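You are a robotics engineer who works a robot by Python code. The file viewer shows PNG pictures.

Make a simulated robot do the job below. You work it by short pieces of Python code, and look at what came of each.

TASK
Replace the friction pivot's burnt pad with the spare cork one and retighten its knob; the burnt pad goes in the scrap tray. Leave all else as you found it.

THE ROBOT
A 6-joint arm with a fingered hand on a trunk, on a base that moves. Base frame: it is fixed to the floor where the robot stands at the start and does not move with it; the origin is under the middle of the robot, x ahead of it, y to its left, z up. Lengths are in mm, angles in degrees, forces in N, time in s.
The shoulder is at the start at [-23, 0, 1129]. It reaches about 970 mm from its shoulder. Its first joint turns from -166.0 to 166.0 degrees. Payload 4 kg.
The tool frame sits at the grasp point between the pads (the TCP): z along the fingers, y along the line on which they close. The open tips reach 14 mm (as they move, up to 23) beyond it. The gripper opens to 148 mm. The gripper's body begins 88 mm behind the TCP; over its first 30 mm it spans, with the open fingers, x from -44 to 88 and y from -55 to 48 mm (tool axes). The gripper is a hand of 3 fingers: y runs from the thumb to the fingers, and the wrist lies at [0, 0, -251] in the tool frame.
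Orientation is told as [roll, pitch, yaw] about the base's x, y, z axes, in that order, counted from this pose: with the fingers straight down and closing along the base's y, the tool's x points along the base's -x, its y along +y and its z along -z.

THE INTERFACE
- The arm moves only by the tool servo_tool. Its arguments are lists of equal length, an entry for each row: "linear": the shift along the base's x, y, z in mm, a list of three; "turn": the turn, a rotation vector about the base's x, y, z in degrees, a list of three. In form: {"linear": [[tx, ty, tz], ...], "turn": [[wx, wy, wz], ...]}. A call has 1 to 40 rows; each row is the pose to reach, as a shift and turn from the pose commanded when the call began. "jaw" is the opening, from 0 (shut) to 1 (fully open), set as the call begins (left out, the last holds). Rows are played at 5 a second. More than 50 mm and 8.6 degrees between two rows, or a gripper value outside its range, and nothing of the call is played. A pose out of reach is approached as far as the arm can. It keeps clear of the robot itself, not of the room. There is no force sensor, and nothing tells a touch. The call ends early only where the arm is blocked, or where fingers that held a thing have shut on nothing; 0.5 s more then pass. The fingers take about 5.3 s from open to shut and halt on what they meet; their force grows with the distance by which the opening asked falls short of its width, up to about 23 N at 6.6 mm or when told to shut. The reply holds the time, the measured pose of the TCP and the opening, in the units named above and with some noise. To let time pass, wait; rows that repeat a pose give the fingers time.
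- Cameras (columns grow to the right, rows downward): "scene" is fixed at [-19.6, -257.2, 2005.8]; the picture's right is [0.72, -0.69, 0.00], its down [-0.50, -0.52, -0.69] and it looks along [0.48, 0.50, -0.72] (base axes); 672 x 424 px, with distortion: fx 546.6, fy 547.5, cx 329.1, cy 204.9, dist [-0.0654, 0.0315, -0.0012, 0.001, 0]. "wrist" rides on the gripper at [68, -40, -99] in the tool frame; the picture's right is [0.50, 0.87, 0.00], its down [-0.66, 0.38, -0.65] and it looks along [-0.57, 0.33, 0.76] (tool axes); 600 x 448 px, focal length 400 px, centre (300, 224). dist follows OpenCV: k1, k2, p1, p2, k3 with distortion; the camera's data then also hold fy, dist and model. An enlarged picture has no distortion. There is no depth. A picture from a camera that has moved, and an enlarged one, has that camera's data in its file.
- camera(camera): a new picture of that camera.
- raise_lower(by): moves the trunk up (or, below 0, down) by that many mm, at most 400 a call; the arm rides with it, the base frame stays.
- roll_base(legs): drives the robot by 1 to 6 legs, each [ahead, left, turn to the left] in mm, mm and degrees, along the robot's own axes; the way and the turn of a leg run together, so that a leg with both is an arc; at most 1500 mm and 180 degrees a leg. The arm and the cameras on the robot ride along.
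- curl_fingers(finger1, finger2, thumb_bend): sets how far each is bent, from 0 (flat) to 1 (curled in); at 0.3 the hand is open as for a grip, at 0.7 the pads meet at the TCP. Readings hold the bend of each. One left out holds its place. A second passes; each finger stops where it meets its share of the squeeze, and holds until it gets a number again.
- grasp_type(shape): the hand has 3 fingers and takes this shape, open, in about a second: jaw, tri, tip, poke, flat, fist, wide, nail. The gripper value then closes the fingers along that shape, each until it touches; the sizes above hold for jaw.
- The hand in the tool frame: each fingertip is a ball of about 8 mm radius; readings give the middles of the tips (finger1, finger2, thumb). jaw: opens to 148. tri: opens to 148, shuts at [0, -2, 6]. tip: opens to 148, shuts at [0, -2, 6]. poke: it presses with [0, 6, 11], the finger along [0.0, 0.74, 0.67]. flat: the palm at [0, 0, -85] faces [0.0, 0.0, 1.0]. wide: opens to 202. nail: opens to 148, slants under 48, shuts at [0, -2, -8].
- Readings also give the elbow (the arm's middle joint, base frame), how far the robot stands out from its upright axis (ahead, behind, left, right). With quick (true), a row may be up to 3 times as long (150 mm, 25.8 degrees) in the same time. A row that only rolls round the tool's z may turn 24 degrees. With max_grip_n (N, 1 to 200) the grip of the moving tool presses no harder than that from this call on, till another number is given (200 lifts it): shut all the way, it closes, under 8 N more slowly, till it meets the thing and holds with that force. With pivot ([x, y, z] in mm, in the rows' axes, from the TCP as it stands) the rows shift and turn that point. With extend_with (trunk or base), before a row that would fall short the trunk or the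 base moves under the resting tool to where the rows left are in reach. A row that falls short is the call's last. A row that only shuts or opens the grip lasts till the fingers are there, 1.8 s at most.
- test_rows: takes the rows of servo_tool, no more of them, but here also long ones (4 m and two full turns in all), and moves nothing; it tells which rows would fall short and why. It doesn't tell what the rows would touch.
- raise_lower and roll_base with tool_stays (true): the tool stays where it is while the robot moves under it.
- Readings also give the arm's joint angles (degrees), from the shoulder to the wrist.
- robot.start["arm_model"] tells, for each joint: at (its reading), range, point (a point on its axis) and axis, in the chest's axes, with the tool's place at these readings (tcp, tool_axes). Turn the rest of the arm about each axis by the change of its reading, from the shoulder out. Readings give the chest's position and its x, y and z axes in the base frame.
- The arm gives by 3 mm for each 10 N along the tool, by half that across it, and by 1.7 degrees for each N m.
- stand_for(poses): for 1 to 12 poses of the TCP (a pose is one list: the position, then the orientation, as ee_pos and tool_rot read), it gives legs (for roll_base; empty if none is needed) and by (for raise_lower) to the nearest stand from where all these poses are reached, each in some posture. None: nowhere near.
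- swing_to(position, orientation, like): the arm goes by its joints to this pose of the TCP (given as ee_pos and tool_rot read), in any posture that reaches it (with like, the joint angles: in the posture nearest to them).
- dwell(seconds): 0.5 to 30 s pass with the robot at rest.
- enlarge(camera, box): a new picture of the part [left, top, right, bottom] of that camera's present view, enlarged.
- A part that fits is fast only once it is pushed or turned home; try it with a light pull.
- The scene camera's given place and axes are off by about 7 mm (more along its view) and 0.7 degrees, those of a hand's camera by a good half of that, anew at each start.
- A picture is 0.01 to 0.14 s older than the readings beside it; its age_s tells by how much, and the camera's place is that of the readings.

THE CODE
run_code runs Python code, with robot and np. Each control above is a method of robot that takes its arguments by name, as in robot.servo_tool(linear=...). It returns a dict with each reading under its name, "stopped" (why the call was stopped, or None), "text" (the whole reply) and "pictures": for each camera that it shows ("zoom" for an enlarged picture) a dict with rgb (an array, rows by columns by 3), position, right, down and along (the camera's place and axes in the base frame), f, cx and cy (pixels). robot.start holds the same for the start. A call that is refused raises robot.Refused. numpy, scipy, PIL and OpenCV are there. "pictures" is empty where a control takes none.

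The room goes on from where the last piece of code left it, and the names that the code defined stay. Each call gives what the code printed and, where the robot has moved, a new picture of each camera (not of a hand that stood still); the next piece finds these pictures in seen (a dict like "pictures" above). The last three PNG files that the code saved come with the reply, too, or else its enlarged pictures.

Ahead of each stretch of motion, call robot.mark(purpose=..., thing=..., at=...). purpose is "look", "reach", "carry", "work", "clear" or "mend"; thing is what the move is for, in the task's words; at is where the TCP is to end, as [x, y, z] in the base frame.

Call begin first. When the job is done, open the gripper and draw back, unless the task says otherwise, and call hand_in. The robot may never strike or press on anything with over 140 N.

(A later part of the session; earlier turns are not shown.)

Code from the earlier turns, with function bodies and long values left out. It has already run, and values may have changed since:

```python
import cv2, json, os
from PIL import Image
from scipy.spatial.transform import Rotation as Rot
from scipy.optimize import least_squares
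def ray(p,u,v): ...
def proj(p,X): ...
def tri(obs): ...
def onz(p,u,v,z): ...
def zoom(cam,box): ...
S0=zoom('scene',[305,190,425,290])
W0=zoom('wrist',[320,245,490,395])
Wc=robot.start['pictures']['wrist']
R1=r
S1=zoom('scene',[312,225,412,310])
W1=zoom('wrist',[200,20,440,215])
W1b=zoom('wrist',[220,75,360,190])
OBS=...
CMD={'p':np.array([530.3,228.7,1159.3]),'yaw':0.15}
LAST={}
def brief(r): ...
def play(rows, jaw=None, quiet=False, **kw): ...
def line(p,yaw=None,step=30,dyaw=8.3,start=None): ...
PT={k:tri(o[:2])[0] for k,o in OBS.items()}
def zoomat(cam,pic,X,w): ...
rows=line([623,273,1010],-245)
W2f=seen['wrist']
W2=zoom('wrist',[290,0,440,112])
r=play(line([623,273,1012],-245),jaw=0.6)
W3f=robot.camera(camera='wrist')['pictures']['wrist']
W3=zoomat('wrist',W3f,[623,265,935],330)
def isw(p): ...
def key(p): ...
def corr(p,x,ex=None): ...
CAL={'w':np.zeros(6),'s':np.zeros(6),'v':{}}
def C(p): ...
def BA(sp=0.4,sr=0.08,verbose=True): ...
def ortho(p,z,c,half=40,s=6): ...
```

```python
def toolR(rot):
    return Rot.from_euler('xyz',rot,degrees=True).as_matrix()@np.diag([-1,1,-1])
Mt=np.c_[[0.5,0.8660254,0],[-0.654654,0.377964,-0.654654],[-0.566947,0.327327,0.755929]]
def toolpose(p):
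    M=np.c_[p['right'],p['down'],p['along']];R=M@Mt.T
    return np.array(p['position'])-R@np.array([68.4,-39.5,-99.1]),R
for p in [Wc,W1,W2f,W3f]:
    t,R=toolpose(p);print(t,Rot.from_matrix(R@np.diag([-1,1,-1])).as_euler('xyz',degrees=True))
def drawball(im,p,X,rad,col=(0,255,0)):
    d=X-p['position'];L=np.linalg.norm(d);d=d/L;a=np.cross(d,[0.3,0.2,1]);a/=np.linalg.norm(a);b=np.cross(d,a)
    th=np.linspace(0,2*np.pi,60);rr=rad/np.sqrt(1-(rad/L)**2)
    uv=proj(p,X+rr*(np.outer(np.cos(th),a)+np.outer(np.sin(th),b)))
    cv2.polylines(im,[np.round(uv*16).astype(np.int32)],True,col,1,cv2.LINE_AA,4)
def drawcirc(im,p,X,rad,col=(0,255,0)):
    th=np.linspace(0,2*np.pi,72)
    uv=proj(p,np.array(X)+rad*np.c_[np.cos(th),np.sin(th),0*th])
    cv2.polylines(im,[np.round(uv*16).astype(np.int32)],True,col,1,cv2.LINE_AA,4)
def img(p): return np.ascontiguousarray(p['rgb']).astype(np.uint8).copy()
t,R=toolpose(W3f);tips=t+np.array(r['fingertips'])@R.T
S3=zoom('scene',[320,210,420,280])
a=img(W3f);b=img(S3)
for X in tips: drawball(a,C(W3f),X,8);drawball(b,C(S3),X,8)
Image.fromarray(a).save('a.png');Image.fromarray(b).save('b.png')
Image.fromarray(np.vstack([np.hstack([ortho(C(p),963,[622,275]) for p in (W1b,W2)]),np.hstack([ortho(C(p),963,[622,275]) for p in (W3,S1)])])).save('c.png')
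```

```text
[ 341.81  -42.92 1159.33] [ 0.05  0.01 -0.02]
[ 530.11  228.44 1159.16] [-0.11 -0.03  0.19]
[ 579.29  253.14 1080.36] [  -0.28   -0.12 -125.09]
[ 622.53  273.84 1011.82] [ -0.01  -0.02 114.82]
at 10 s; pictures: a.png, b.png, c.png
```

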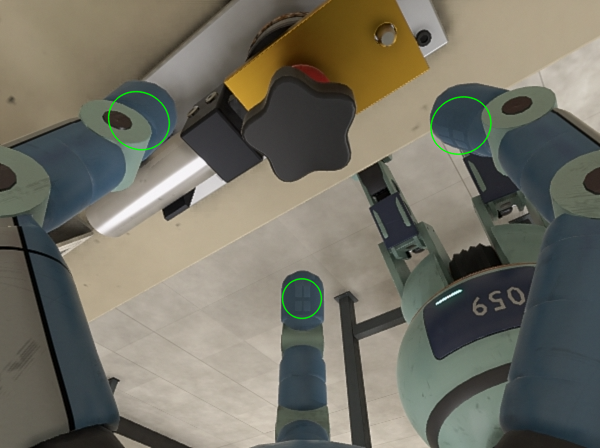

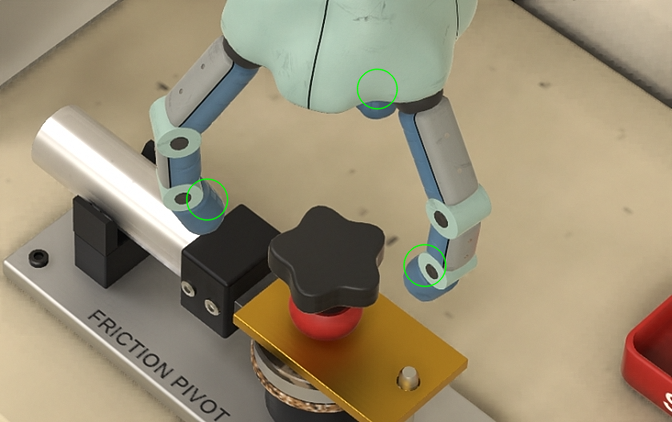

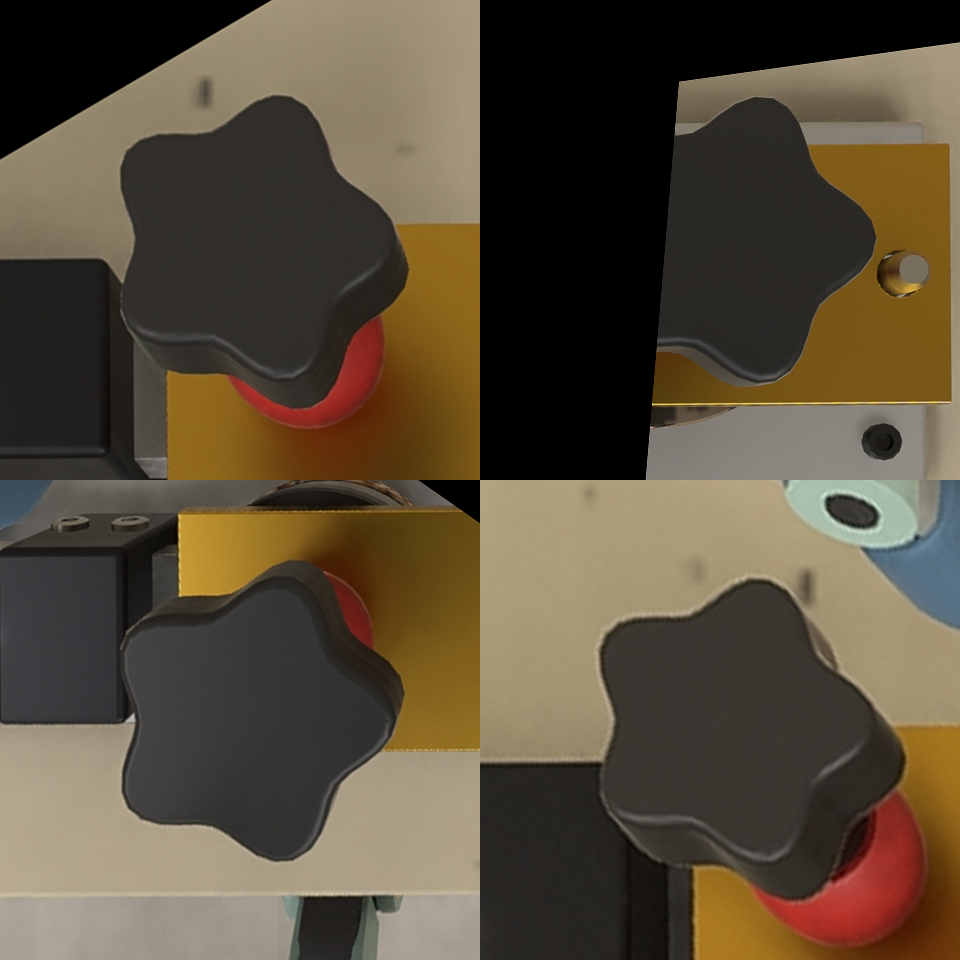

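```python
AX=np.array([622.0,273.2])
r=play(line([*AX,964],-252,step=13),jaw=0.44)
p=robot.camera(camera='wrist')['pictures']['wrist'];print(toolpose(p)[0]);W4f=p
Image.fromarray(img(p)).save('a.png')
r=play([[*AX,964,-252]],jaw=0)
p=robot.camera(camera='wrist')['pictures']['wrist'];print(toolpose(p)[0]);W5f=p
Image.fromarray(img(zoom('scene',[325,220,415,295]))).save('b.png')
```

```text
t 11.7 pos [622.3, 274.3, 963.8] rot [0.2, -0.2, 107.8] w 63.7 j6 162.4 stopped None | cmd [622.  273.2 964. ] -252.0
   tips [[33.2, 19.9, 6.5], [-34.0, 20.1, 6.0], [0.0, -39.4, 6.4]] bend [0.53, 0.53, 0.52]
[621.15 274.3  963.83]
t 13.4 pos [621.2, 273.3, 962.1] rot [0.2, -0.1, 107.8] w 42.5 j6 162.4 stopped None | cmd [622.  273.2 964. ] -252.0
   tips [[24.2, 15.5, 6.2], [-24.0, 15.3, 6.6], [0.1, -28.8, 5.5]] bend [0.59, 0.59, 0.58]
[620.95 273.9  963.62]
at 13 s; pictures: scene, wrist, a.png, b.png
```

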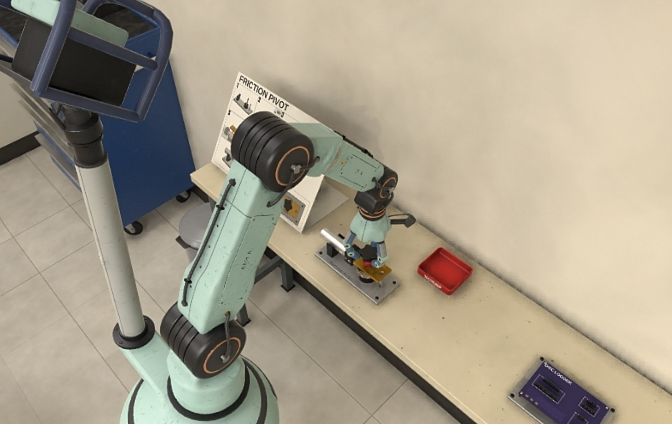

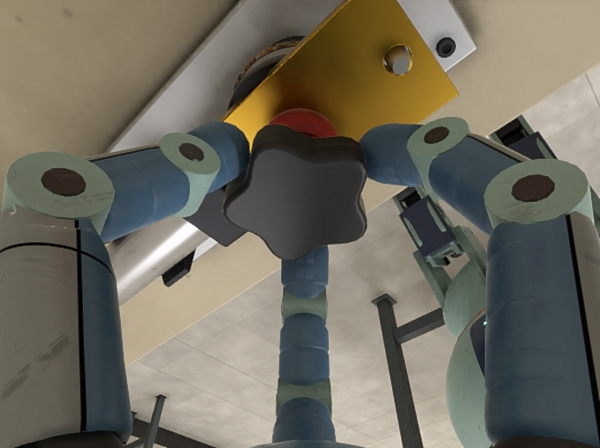

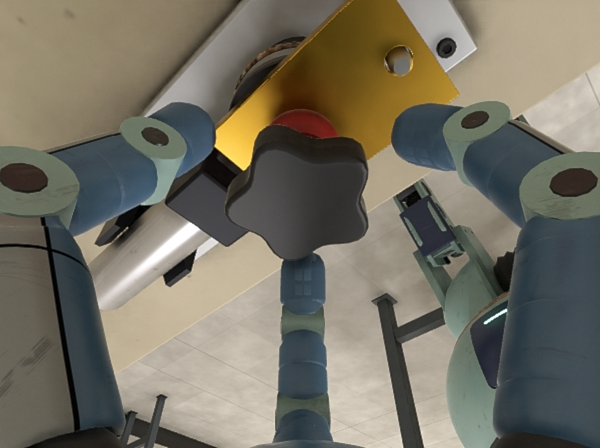

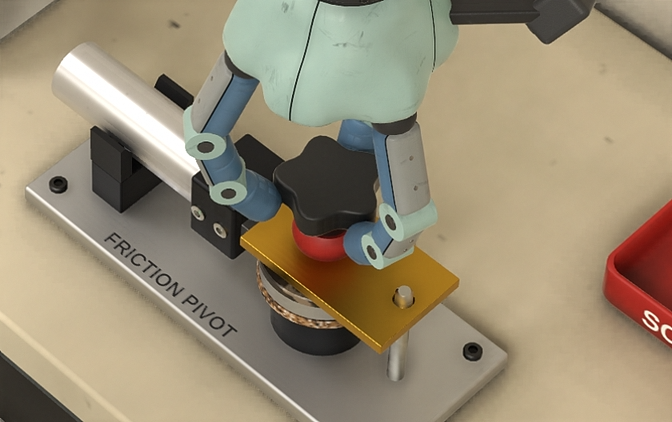

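```python
robot.mark(purpose='work',thing="friction pivot's knob",at=[*AX,964])
r=play([[*AX,964,-252+a] for a in [6,14,24,36,52,70,89,108]])
def wpic():
    p=robot.camera(camera='wrist')['pictures']['wrist'];t,R=toolpose(p)
    print('   cam-tcp',t,Rot.from_matrix(R@np.diag([-1,1,-1])).as_euler('xyz',degrees=True));return p
W6f=wpic()
Image.fromarray(img(zoom('scene',[325,220,415,295]))).save('b.png')
```

```text
t 15.5 pos [623.4, 272.9, 963.7] rot [0.0, 0.2, -143.7] w 42.7 j6 53.8 stopped None | cmd [622.  273.2 964. ] -144.0
   tips [[24.3, 15.0, 4.8], [-24.2, 15.7, 5.1], [0.1, -28.8, 5.5]] bend [0.59, 0.59, 0.58]
   cam-tcp [622.98 272.59 964.14] [  -0.04    0.2  -143.63]
at 15 s; pictures: scene, wrist, b.png
```

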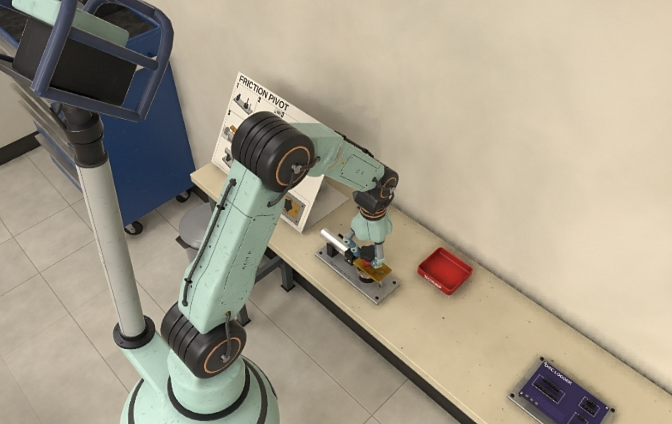

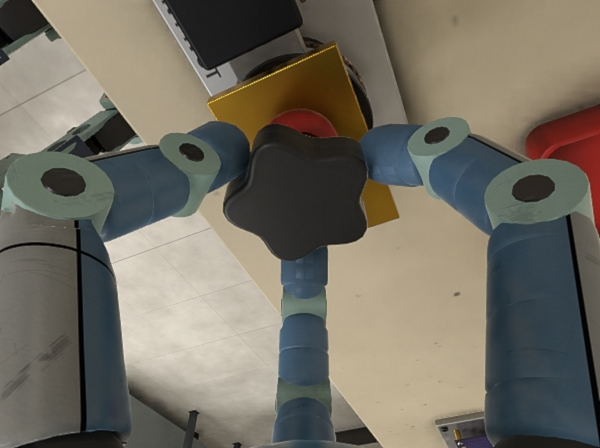

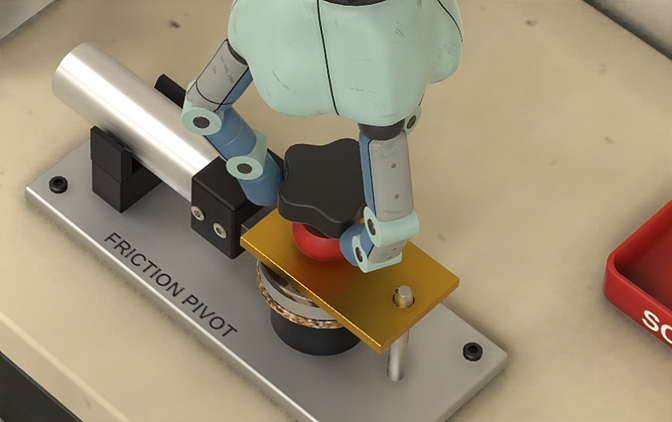

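```python
r=play(line([*AX,966],78,dyaw=22.5))
W7f=wpic()
S7=zoom('scene',[325,220,415,295]);W7=zoom('wrist',[190,60,420,280])
```

```text
t 18.0 pos [621.3, 274.2, 965.2] rot [0.1, 0.1, 78.3] w 42.8 j6 -167.7 stopped None | cmd [622.  273.2 966. ] 78.0
   tips [[23.7, 14.3, 4.8], [-24.3, 13.3, 6.3], [0.1, -28.8, 5.5]] bend [0.6, 0.59, 0.58]
   cam-tcp [620.46 273.32 964.84] [ 0.21  0.18 78.16]
at 18 s; pictures: scene, wrist, 069_zoom.png, 070_zoom.png
```

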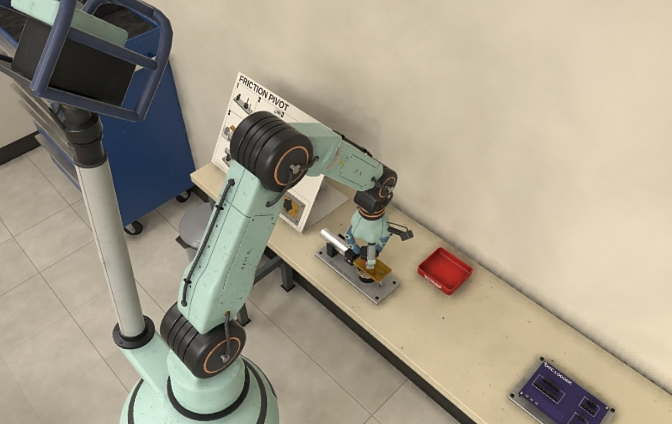

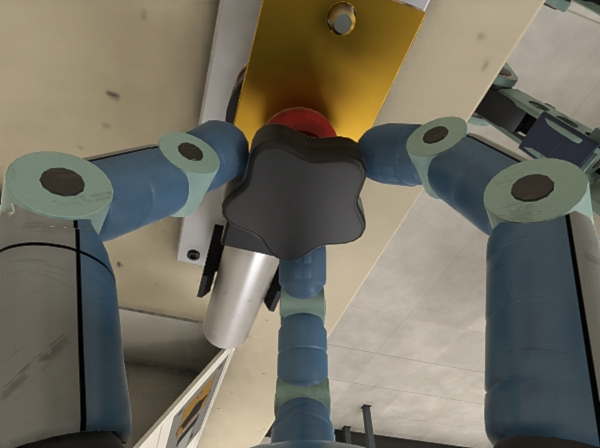

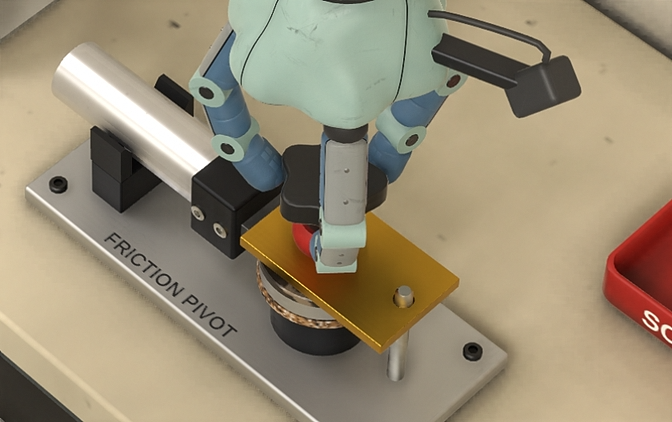

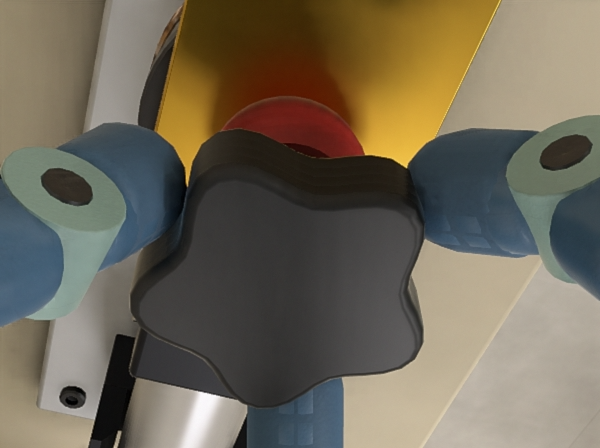

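```python
TURN=330
def unscrew(pull=1.5):
    global TURN
    z=964+1.25*TURN/360
    robot.mark(purpose='work',thing="friction pivot's knob",at=[*AX,z+1.2])
    play([[*CMD['p'],CMD['yaw']]],jaw=0.41,quiet=True)
    r=play(line([*AX,z],-258,dyaw=22.5))
    if r['stopped']: return
    wpic()
    r=play([[*CMD['p'],CMD['yaw']]],jaw=0);wpic()
    r=play(line([*AX,z+1.17+pull],78,dyaw=22.5));TURN+=336
    wpic();print('TURN',TURN)
unscrew()
S8=zoom('scene',[325,220,415,295]);W8=zoom('wrist',[190,60,420,280])
```

```text
t 22.4 pos [621.8, 274.0, 966.3] rot [0.0, -0.2, 101.6] w 59.4 j6 168.3 stopped None | cmd [622.   273.2  965.15] -258.0
   tips [[33.9, 19.0, 6.4], [-33.0, 20.5, 5.9], [0.6, -38.2, 5.9]] bend [0.53, 0.53, 0.54]
   cam-tcp [621.86 272.03 964.21] [ -0.07  -0.21 101.73]
t 23.8 pos [623.8, 274.3, 963.6] rot [-0.1, -0.2, 101.9] w 41.7 j6 168.1 stopped None | cmd [622.   273.2  965.15] -258.0
   tips [[25.5, 13.3, 4.9], [-23.7, 14.1, 6.7], [-0.6, -28.8, 5.7]] bend [0.59, 0.6, 0.59]
   cam-tcp [624.01 273.14 964.09] [ -0.26  -0.22 101.8 ]
t 27.4 pos [624.5, 273.1, 967.0] rot [0.0, 0.0, 78.0] w 41.4 j6 -167.7 stopped None | cmd [622.   273.2  967.82] 78.0
   tips [[24.2, 15.4, 4.7], [-25.4, 14.2, 5.6], [-0.4, -28.5, 5.9]] bend [0.59, 0.59, 0.59]
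   cam-tcp [622.53 272.4  965.48] [-0.15  0.01 78.09]
TURN 666
at 27 s; pictures: scene, wrist, 079_zoom.png, 080_zoom.png
```

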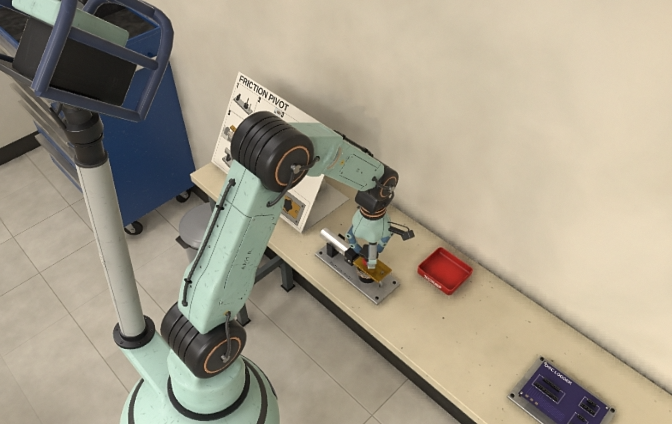

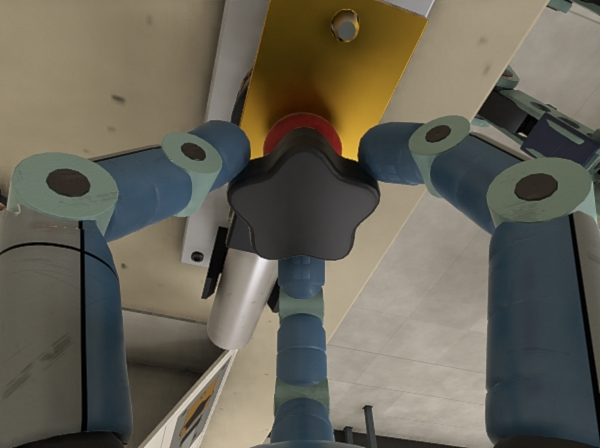

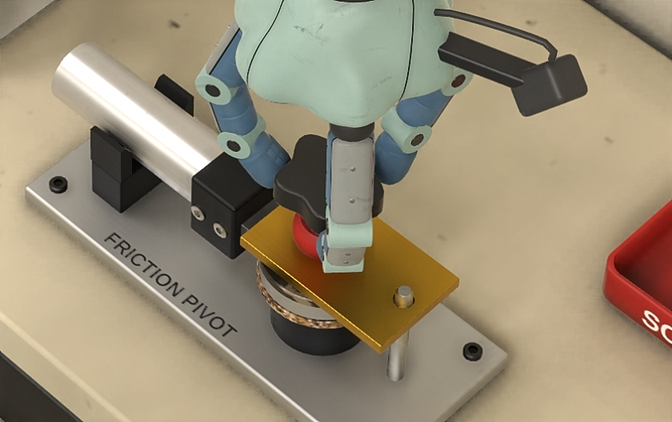

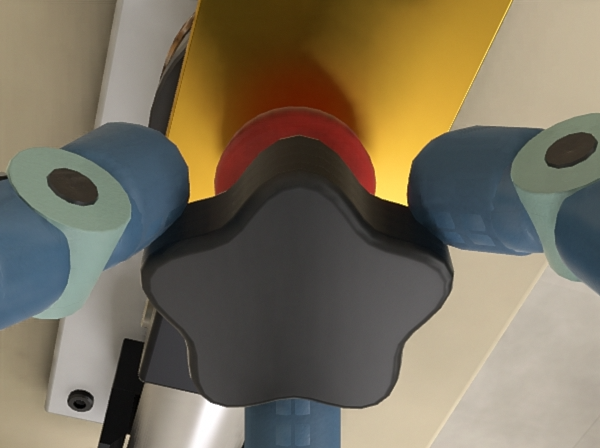

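```python
unscrew()
S9=zoom('scene',[325,220,415,295]);W9=zoom('wrist',[190,60,420,280])
```

```text
t 32.0 pos [622.6, 273.5, 966.6] rot [0.0, 0.1, 101.7] w 61.0 j6 168.5 stopped None | cmd [622.   273.2  966.31] -258.0
   tips [[33.8, 19.4, 5.8], [-32.9, 18.2, 5.0], [0.0, -37.7, 5.8]] bend [0.53, 0.54, 0.53]
   cam-tcp [621.98 272.46 965.71] [ -0.01   0.07 101.8 ]
t 33.3 pos [622.6, 274.0, 966.2] rot [0.1, 0.0, 102.2] w 43.6 j6 168.2 stopped None | cmd [622.   273.2  966.31] -258.0
   tips [[22.9, 12.8, 5.3], [-25.5, 15.7, 4.7], [-0.5, -30.5, 5.7]] bend [0.6, 0.59, 0.58]
   cam-tcp [622.45 273.95 965.06] [ -0.08   0.07 102.06]
t 36.9 pos [621.9, 274.2, 967.2] rot [0.1, -0.1, 78.0] w 44.0 j6 -167.9 stopped None | cmd [622.   273.2  968.98] 78.0
   tips [[23.1, 14.0, 5.2], [-25.0, 15.8, 4.2], [0.3, -30.1, 4.7]] bend [0.6, 0.59, 0.58]
   cam-tcp [622.26 273.52 967.06] [ 0.09 -0.17 78.03]
TURN 1002
at 37 s; pictures: scene, wrist, 089_zoom.png, 090_zoom.png
```

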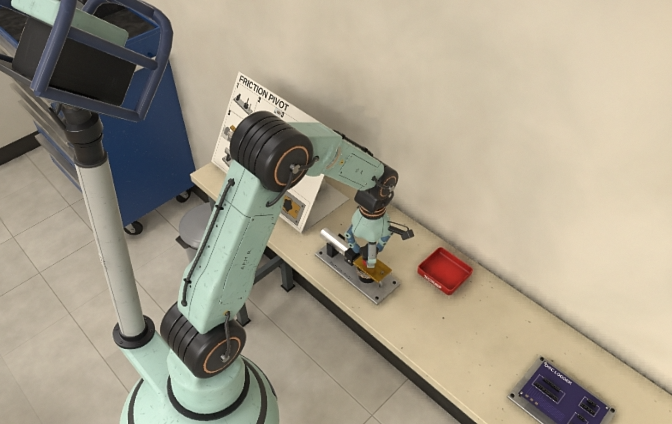

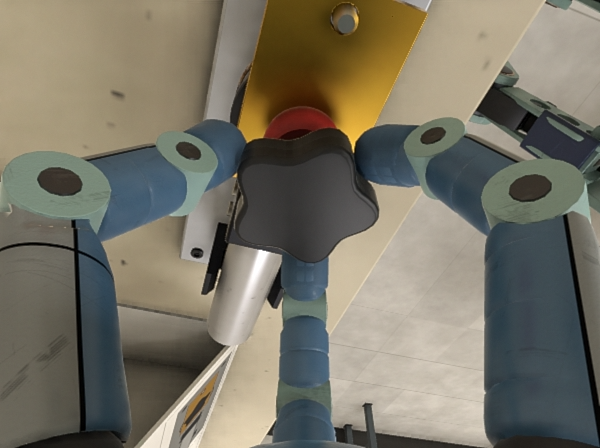

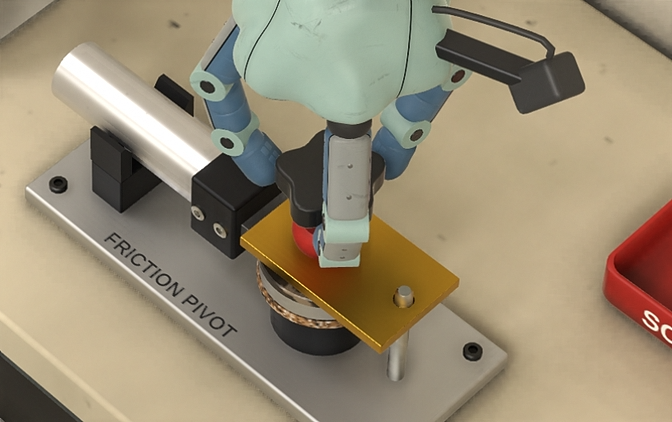

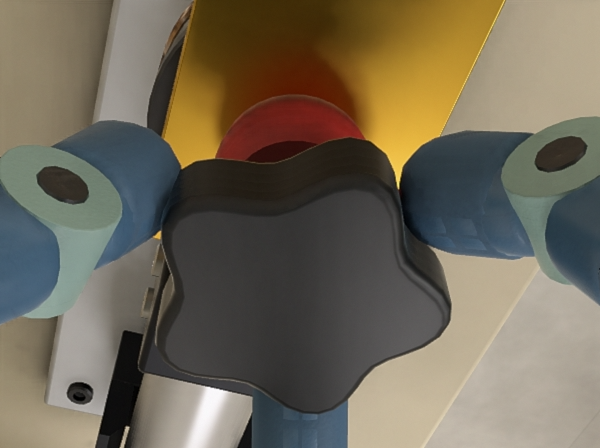

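```python
r=play([[*AX,972,78]]);wpic()
S10=zoom('scene',[325,220,415,295]);W10=zoom('wrist',[190,60,420,280])
```

```text
t 37.3 pos [622.0, 274.4, 967.5] rot [0.4, -0.1, 77.9] w 44.0 j6 -167.7 stopped None | cmd [622.  273.2 972. ] 78.0
   tips [[23.1, 14.0, 5.2], [-25.0, 15.8, 4.2], [0.3, -30.1, 4.7]] bend [0.6, 0.59, 0.58]
   cam-tcp [622.32 273.62 967.29] [ 0.2  -0.13 77.97]
at 37 s; pictures: scene, wrist, 094_zoom.png, 095_zoom.png
```

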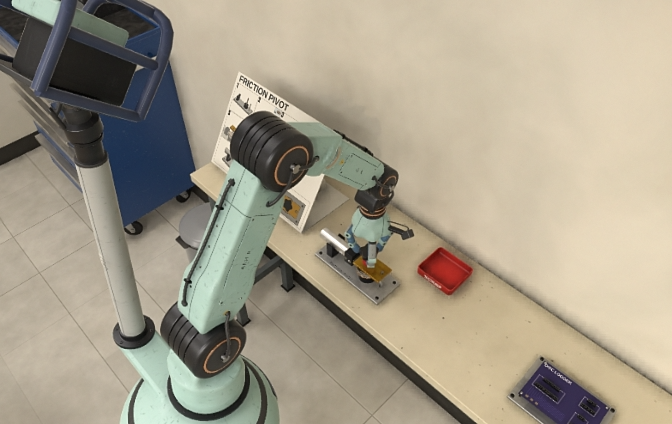

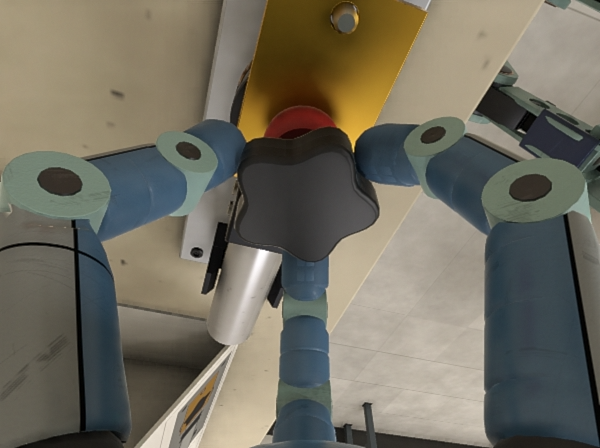

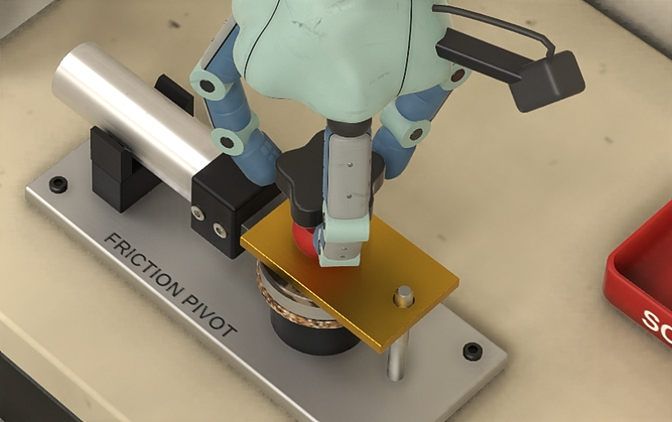

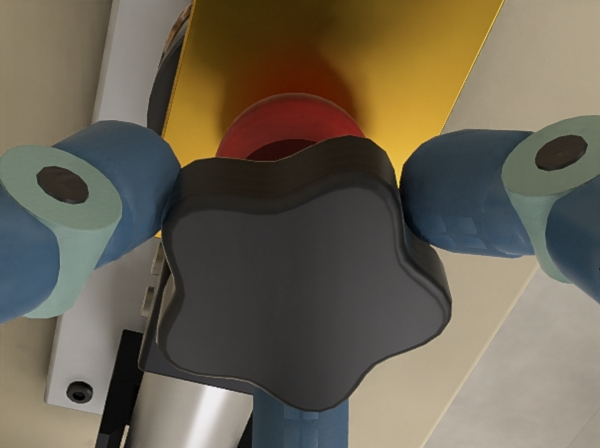

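```python
def unscrew(pull=3):
    global TURN
    z=964+1.25*TURN/360
    robot.mark(purpose='work',thing="friction pivot's knob",at=[*AX,z+1.2])
    play([[*AX,z,CMD['yaw']]],jaw=0.41,quiet=True)
    print('opened to',LAST['r']['gripper_width'])
    if LAST['r']['gripper_width']<54: play([[*AX,z,CMD['yaw']]],jaw=0.41)
    r=play(line([*AX,z+0.5],-258,dyaw=22.5))
    if r['stopped']: return
    wpic()
    r=play([[*CMD['p'],CMD['yaw']]],jaw=0);z0=toolpose(wpic())[0][2]
    r=play(line([*AX,z+0.5+1.17+pull],78,dyaw=22.5));TURN+=336
    z1=toolpose(wpic())[0][2];print('TURN',TURN,'rise',z1-z0);return z1-z0
unscrew()
S9=zoom('scene',[325,220,415,295]);W9=zoom('wrist',[190,60,420,280])
```

```text
opened to 50.1
t 38.4 pos [622.5, 272.6, 967.4] rot [0.0, -0.1, 77.9] w 61.7 j6 -167.8 stopped None | cmd [622.   273.2  967.48] 78.0
   tips [[32.6, 18.5, 6.0], [-33.4, 19.1, 5.6], [0.3, -38.7, 6.4]] bend [0.54, 0.53, 0.53]
t 41.8 pos [621.7, 275.0, 968.4] rot [0.3, -0.1, 101.8] w 61.4 j6 168.6 stopped None | cmd [622.   273.2  967.98] -258.0
   tips [[32.6, 18.5, 6.0], [-33.4, 19.1, 5.6], [0.3, -38.7, 6.4]] bend [0.54, 0.54, 0.53]
   cam-tcp [621.16 275.64 966.79] [  0.24  -0.11 101.94]
t 43.3 pos [621.8, 274.6, 968.6] rot [0.2, -0.1, 102.2] w 42.7 j6 168.3 stopped None | cmd [622.   273.2  967.98] -258.0
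   tips [[24.5, 15.4, 5.1], [-23.6, 14.6, 4.9], [-0.4, -29.1, 4.4]] bend [0.59, 0.6, 0.58]
   cam-tcp [621.13 274.23 967.44] [  0.3   -0.11 102.25]
t 47.0 pos [621.0, 274.9, 969.4] rot [0.0, 0.1, 78.3] w 43.8 j6 -167.7 stopped None | cmd [622.   273.2  972.15] 78.0
   tips [[24.3, 15.4, 4.7], [-24.1, 12.9, 4.2], [0.4, -29.6, 4.9]] bend [0.59, 0.6, 0.58]
   cam-tcp [621.28 274.99 967.89] [ 0.01  0.19 78.25]
TURN 1338 rise 0.44543629873010104
at 47 s; pictures: scene, wrist, 105_zoom.png, 106_zoom.png
```

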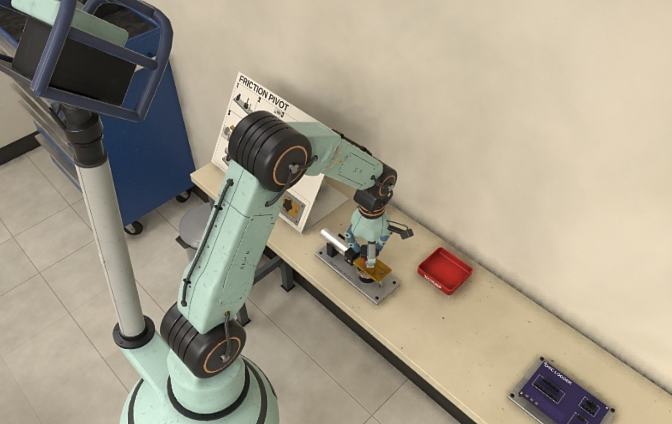

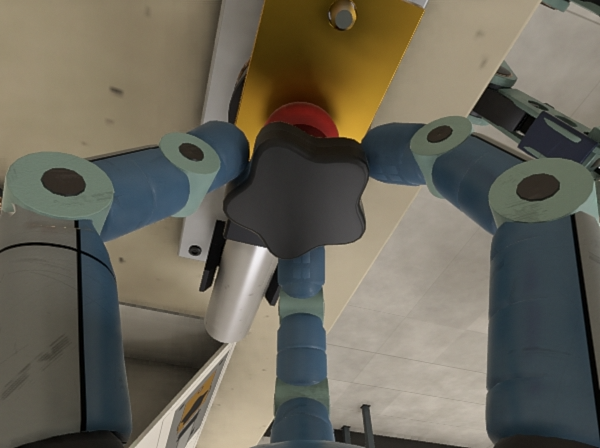

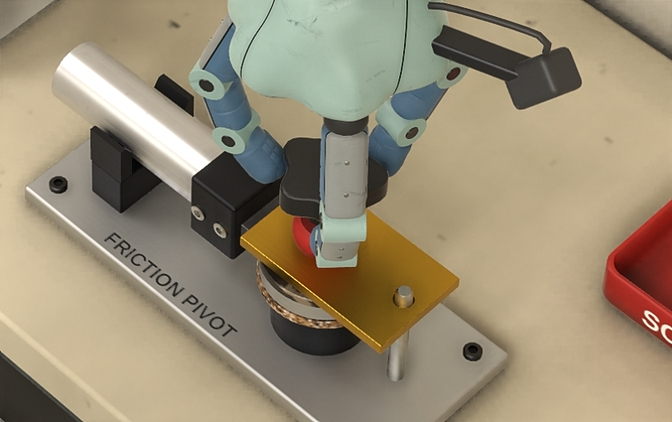

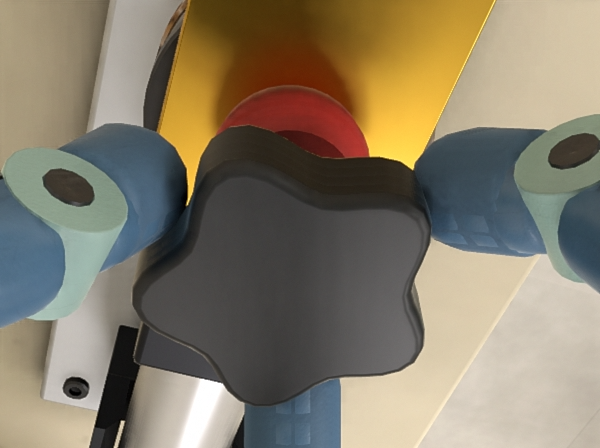

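```python
def unscrew(pull=3):
    global TURN
    z=964+1.25*TURN/360
    robot.mark(purpose='work',thing="friction pivot's knob",at=[*AX,z+1.2])
    play([[*CMD['p'],CMD['yaw']]],jaw=0.41,quiet=True)
    r=play(line([*AX,z+0.5],-258,dyaw=22.5))
    assert not r['stopped']
    wpic()
    r=play([[*CMD['p'],CMD['yaw']]],jaw=0);z0=(toolpose(wpic())[0][2]+r['ee_pos'][2])/2
    r=play(line([*AX,z+0.5+1.17+pull],78,dyaw=22.5));TURN+=336
    z1=(toolpose(wpic())[0][2]+r['ee_pos'][2])/2;print('TURN',TURN,'rise',z1-z0,'short',CMD['p'][2]-z1);return z1-z0
unscrew()
S9=zoom('scene',[325,220,415,295]);W9=zoom('wrist',[190,60,420,280])
```

```text
t 51.5 pos [622.9, 273.8, 969.2] rot [0.0, -0.2, 101.5] w 61.7 j6 168.4 stopped None | cmd [622.   273.2  969.15] -258.0
   tips [[33.0, 19.4, 6.2], [-33.4, 19.0, 5.8], [-0.2, -38.6, 4.7]] bend [0.54, 0.54, 0.53]
   cam-tcp [621.48 273.07 969.62] [ -0.01  -0.19 101.61]
t 53.6 pos [621.2, 273.7, 968.9] rot [0.0, -0.2, 101.7] w 45.8 j6 168.2 stopped None | cmd [622.   273.2  969.15] -258.0
   tips [[24.5, 13.5, 5.2], [-22.9, 14.2, 5.2], [0.2, -30.0, 5.3]] bend [0.59, 0.6, 0.57]
   cam-tcp [623.33 273.41 968.5 ] [ -0.12  -0.15 101.87]
t 57.2 pos [622.6, 273.7, 975.0] rot [0.3, 0.0, 77.9] w 45.3 j6 -167.5 stopped None | cmd [622.   273.2  973.32] 78.0
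   tips [[24.5, 15.8, 5.2], [-23.9, 14.1, 5.3], [0.2, -30.0, 5.3]] bend [0.59, 0.6, 0.57]
   cam-tcp [622.01 272.21 974.55] [ 0.25  0.1  77.85]
TURN 1674 rise 6.0757410419548705 short -1.4599090831416106
at 57 s; pictures: scene, wrist, 115_zoom.png, 116_zoom.png
```

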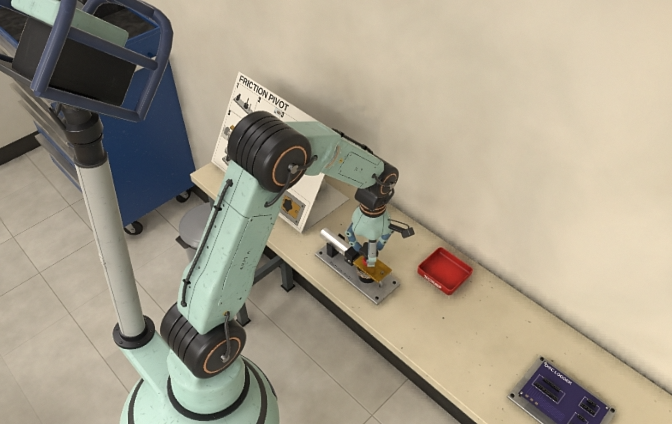

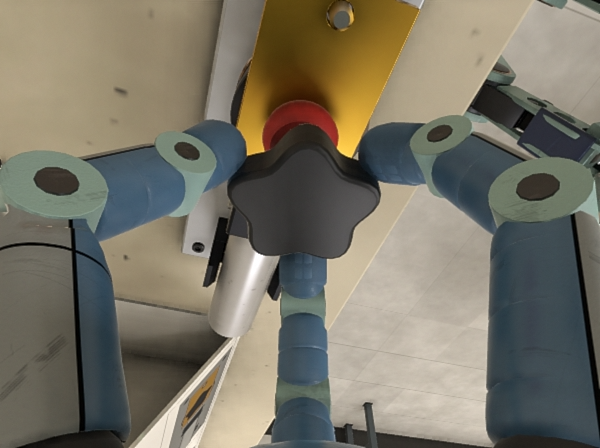

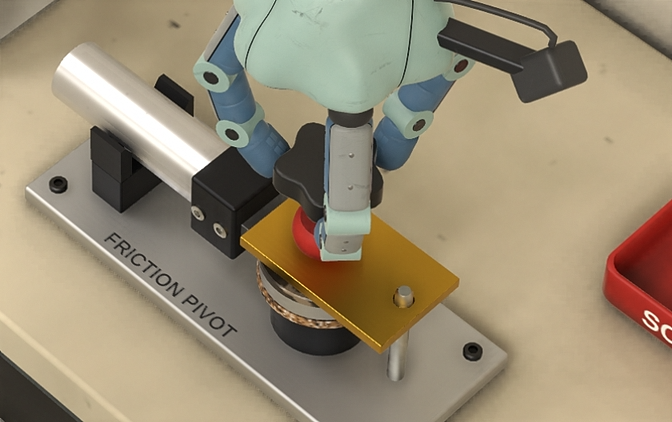

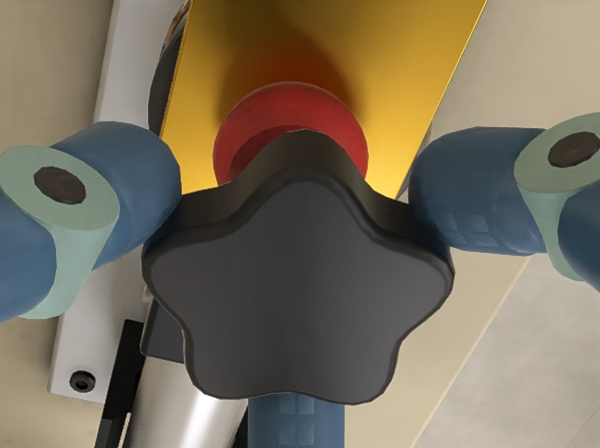

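```python
def zscan(pa,pb,c,half,zs,s=3):
    out=[]
    for z in zs:
        A=[cv2.cvtColor(ortho(C(p),z,c,half,s),cv2.COLOR_RGB2GRAY).astype(np.float32) for p in (pa,pb)]
        A=[cv2.GaussianBlur(a,(0,0),2)-cv2.GaussianBlur(a,(0,0),12) for a in A]
        out.append(np.corrcoef(A[0].ravel(),A[1].ravel())[0,1])
    return zs[int(np.argmax(out))],max(out)
def ctri(o): return tri([(C(p),u,v) for p,u,v in o])
print(ctri([(W1b,282,420),(S0,397,252),(W3f,10,100)]))
print(ctri([(W1b,169,326),(S1,541,220)]))
print(onz(C(W3),497,219,856),onz(C(W3),484,233,856))
im=np.hstack([ortho(C(p),856,[690,250],160,2) for p in (W1,S0,W3f)])
Image.fromarray(im).save('a.png')
```

```text
(array([669.95, 295.71, 961.72]), [22.02, 33.7, 54.46])
(array([817.8 , 304.68, 673.55]), [8.35, 8.35])
[535.57 231.53 856.  ] [533.   237.98 856.  ]
at 57 s; pictures: a.png
```

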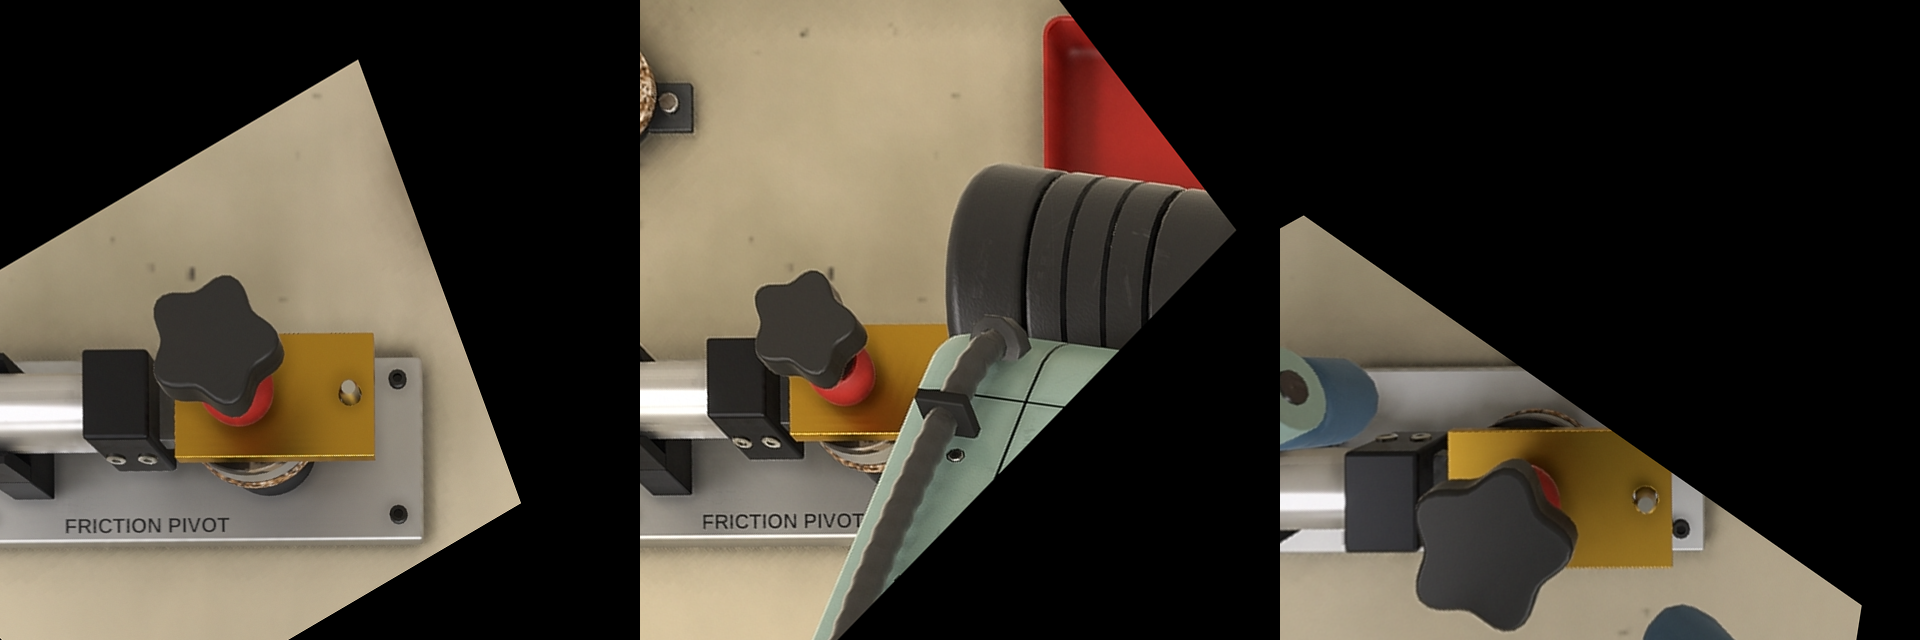

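```python
print(ctri([(W1b,282,420),(S0,397,252)]))
zs=np.arange(845,866,0.5)
W1f=R1['pictures'].get('wrist') if R1['pictures'] else None
def load(n):
    d=json.load(open(f'pics/{n}.json'));d={k:(np.array(v) if isinstance(v,list) else v) for k,v in d.items()};d['rgb']=np.array(Image.open(f'pics/{n}.png').convert('RGB'));return d
W1f=load('038_wrist')
print(zscan(W1f,W3,[534,234],10,zs),zscan(W1,W7f,[713,314],10,zs),zscan(W1,W3f,[713,314],6,zs),zscan(W2f,W6f,onz(C(W2f),402,210,856)[:2],10,zs))
print(ctri([(W1b,282,420),(W3f,10,100),(W7f,113,95)]),ctri([(W2f,402,210),(W6f,457,294),(W1f,76,38)]))
# side elevation through the axis, from the first views
def elev(p,c,zc,half=60,s=6):
    q=C(p);d=np.array(c)-q['position'][:2];d/=np.linalg.norm(d);e=np.array([d[1],-d[0]])
    n=int(2*half*s);g=(np.arange(n)-n/2)/s
    X=np.stack([c[0]+e[0]*g[None,:]+0*g[:,None],c[1]+e[1]*g[None,:]+0*g[:,None],zc-g[:,None]+0*g[None,:]],-1)
    uv=proj(q,X.reshape(-1,3)).reshape(n,n,2).astype(np.float32)
    print('elev angle',np.degrees(np.arctan2(q['position'][2]-zc,np.linalg.norm(np.array(c)-q['position'][:2]))))
    return cv2.remap(img(p),uv[...,0],uv[...,1],cv2.INTER_CUBIC)
Z7=load('007_zoom')
Image.fromarray(np.hstack([elev(Z7,AX,925),elev(W0,AX,925)])).save('a.png')
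```

```text
(array([715.09, 315.4 , 853.66]), [0.48, 0.48])
numpy/lib/_function_base_impl.py:3065: RuntimeWarning: invalid value encountered in divide
  c /= stddev[:, None]
numpy/lib/_function_base_impl.py:3066: RuntimeWarning: invalid value encountered in divide
  c /= stddev[None, :]
(np.float64(854.0), np.float64(0.18189900309852297)) (np.float64(856.5), np.float64(0.3167607318832066)) (np.float64(845.0), np.float64(nan)) (np.float64(856.5), np.float64(0.4875794105874647))
(array([675.94, 288.39, 971.21]), [29.77, 50.93, 33.96]) (array([669.03,  62.19, 854.59]), [0.94, 1.11, 0.21])
elev angle 33.836218707968904
elev angle 33.836218707968904
at 57 s; pictures: a.png
```

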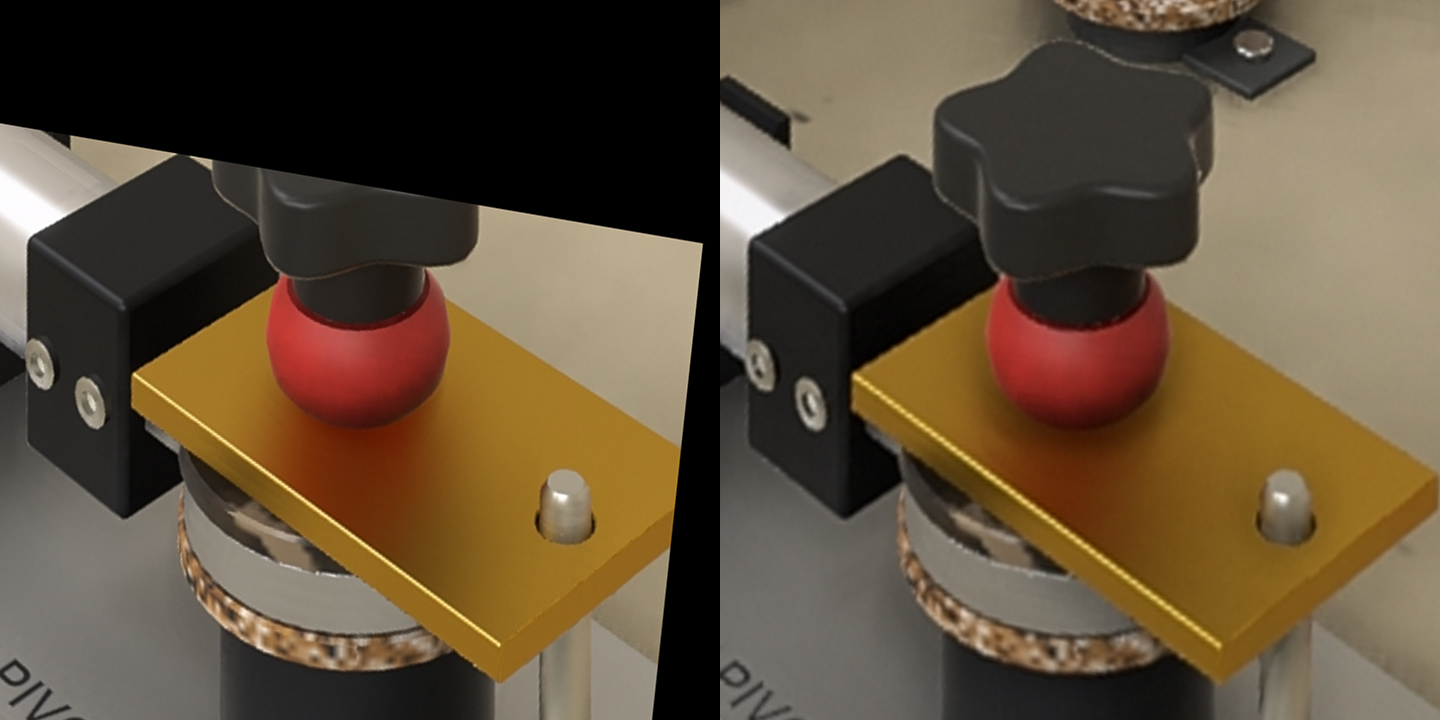

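```python
def arc(p1,yaw1,ztop,up=12,down=12,vmax=32,v0=7,v1=6,dyaw=8.2):
    # straight up by 'up', rounded over at about ztop, straight down the last 'down' mm; eased speed
    a=CMD['p'].copy();b=np.array(p1,float);y0=CMD['yaw']
    a1=a+[0,0,up];b1=b+[0,0,down];D=np.linalg.norm((b-a)[:2]);e=np.r_[(b-a)[:2]/max(D,1e-6),0]
    A=np.r_[a[:2],max(ztop,a1[2])];B=np.r_[b[:2],max(ztop,b1[2])];k=min(D/2,55)
    t=np.linspace(0,1,40)[:,None]
    bez=lambda P,Q,R:(1-t)**2*P+2*t*(1-t)*Q+t**2*R
    ee=(B-A)/np.linalg.norm(B-A)
    pts=np.vstack([a+(a1-a)*t,bez(a1,A,A+ee*k),bez(B-ee*k,B,b1),b1+(b-b1)*t])
    s=np.r_[0,np.cumsum(np.linalg.norm(np.diff(pts,axis=0),axis=1)+1e-9)];L=s[-1]
    ss=np.linspace(0,L,2000)
    v=np.minimum(vmax,np.minimum(np.sqrt(v0**2+14*np.maximum(ss-up*0.6,0)),np.sqrt(v1**2+14*np.maximum(L-ss-down*0.6,0))))
    Ly=L-up-down
    if abs(yaw1-y0)>0: v=np.where((ss>up-1)&(ss<L-down+1),np.minimum(v,dyaw*Ly/abs(yaw1-y0)),v)
    T=np.r_[0,np.cumsum(np.diff(ss)/v[1:])];n=int(np.ceil(T[-1]))
    si=np.interp(np.linspace(0,T[-1],n+1)[1:],T,ss)
    return [np.r_[[np.interp(q,s,pts[:,j]) for j in range(3)],y0+(yaw1-y0)*np.clip((q-up)/Ly,0,1)] for q in si]
KN=np.array([745,290,880.2])
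robot.mark(purpose='carry',thing="friction pivot's knob",at=KN.tolist())
rows=arc(KN+[0,0,5],78,1005,up=16,down=20);print(np.array(rows))
r=play(rows);p=wpic()
Sf=seen['scene']
SK1=zoomat('scene',C(Sf),KN,80);S11=zoom('scene',[335,230,405,290])
```

```text
[[ 622.    273.2   979.85   78.  ]
 [ 622.    273.2   987.27   78.  ]
 [ 627.75  273.98  997.84   78.  ]
 [ 645.67  276.43 1003.17   78.  ]
 [ 670.42  279.81 1004.95   78.  ]
 [ 699.72  283.82 1004.2    78.  ]
 [ 724.85  287.25  989.65   78.  ]
 [ 738.18  289.07  963.29   78.  ]
 [ 743.24  289.76  937.83   78.  ]
 [ 744.75  289.97  917.99   78.  ]
 [ 745.    290.    904.18   78.  ]
 [ 745.    290.    896.4    78.  ]
 [ 745.    290.    890.8    78.  ]
 [ 745.    290.    885.2    78.  ]]
t 60.5 pos [743.2, 290.6, 887.2] rot [-0.1, 0.0, 77.9] w 45.2 j6 -165.7 stopped None | cmd [745.  290.  885.2] 78.0
   tips [[24.5, 15.8, 5.2], [-23.9, 14.1, 5.3], [0.2, -30.0, 5.3]] bend [0.59, 0.6, 0.57]
   cam-tcp [743.14 290.41 886.93] [-0.06  0.02 77.87]
at 60 s; pictures: scene, wrist, 120_zoom.png, 121_zoom.png
```

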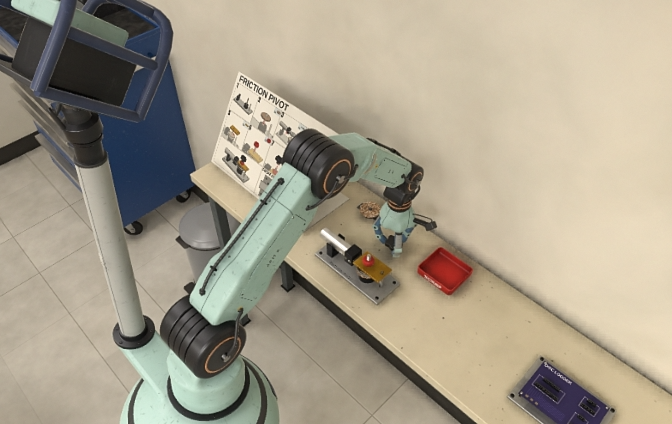

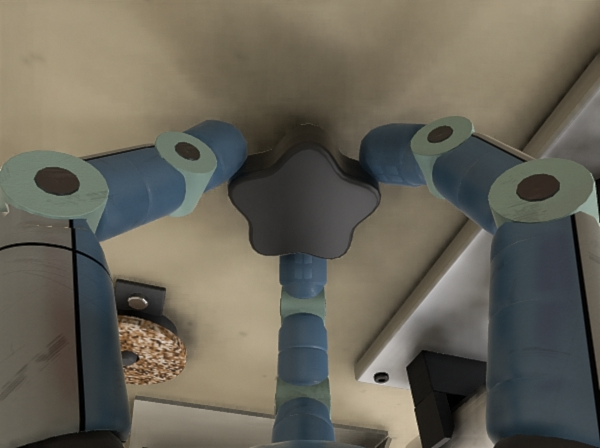

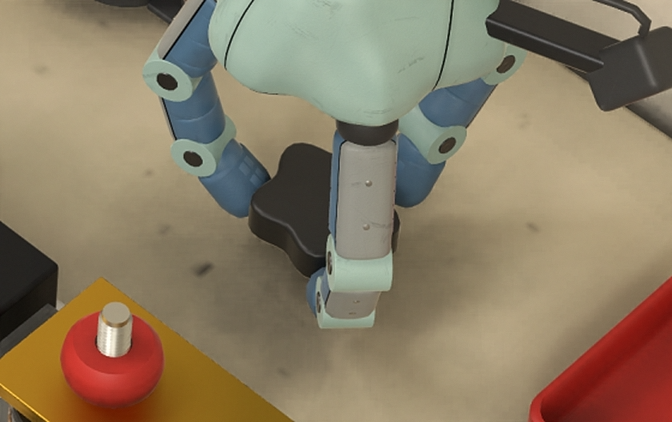

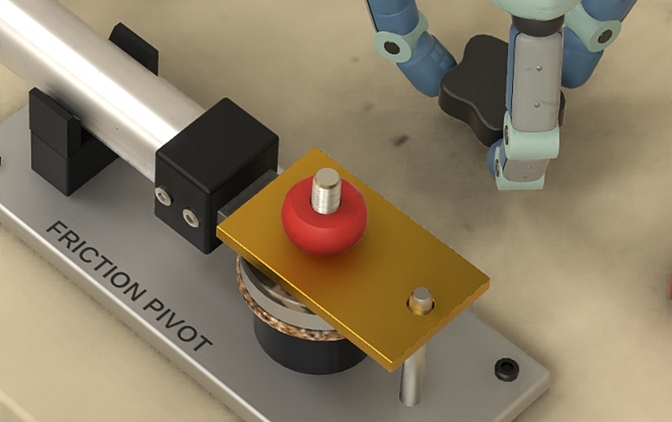

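```python
r=play([[745,290,881,78],[745,290,878,78]]);p=wpic()
SK2=zoomat('scene',C(Sf),KN,80)
```

```text
t 61.3 pos [744.5, 289.6, 882.3] rot [-0.1, 0.0, 77.9] w 45.2 j6 -165.7 stopped None | cmd [745. 290. 878.] 78.0
   tips [[24.5, 15.8, 5.2], [-23.9, 14.1, 5.3], [-0.1, -29.3, 5.2]] bend [0.59, 0.6, 0.57]
   cam-tcp [744.51 290.14 880.86] [-0.08 -0.01 77.93]
at 61 s; pictures: scene, wrist, 125_zoom.png
```

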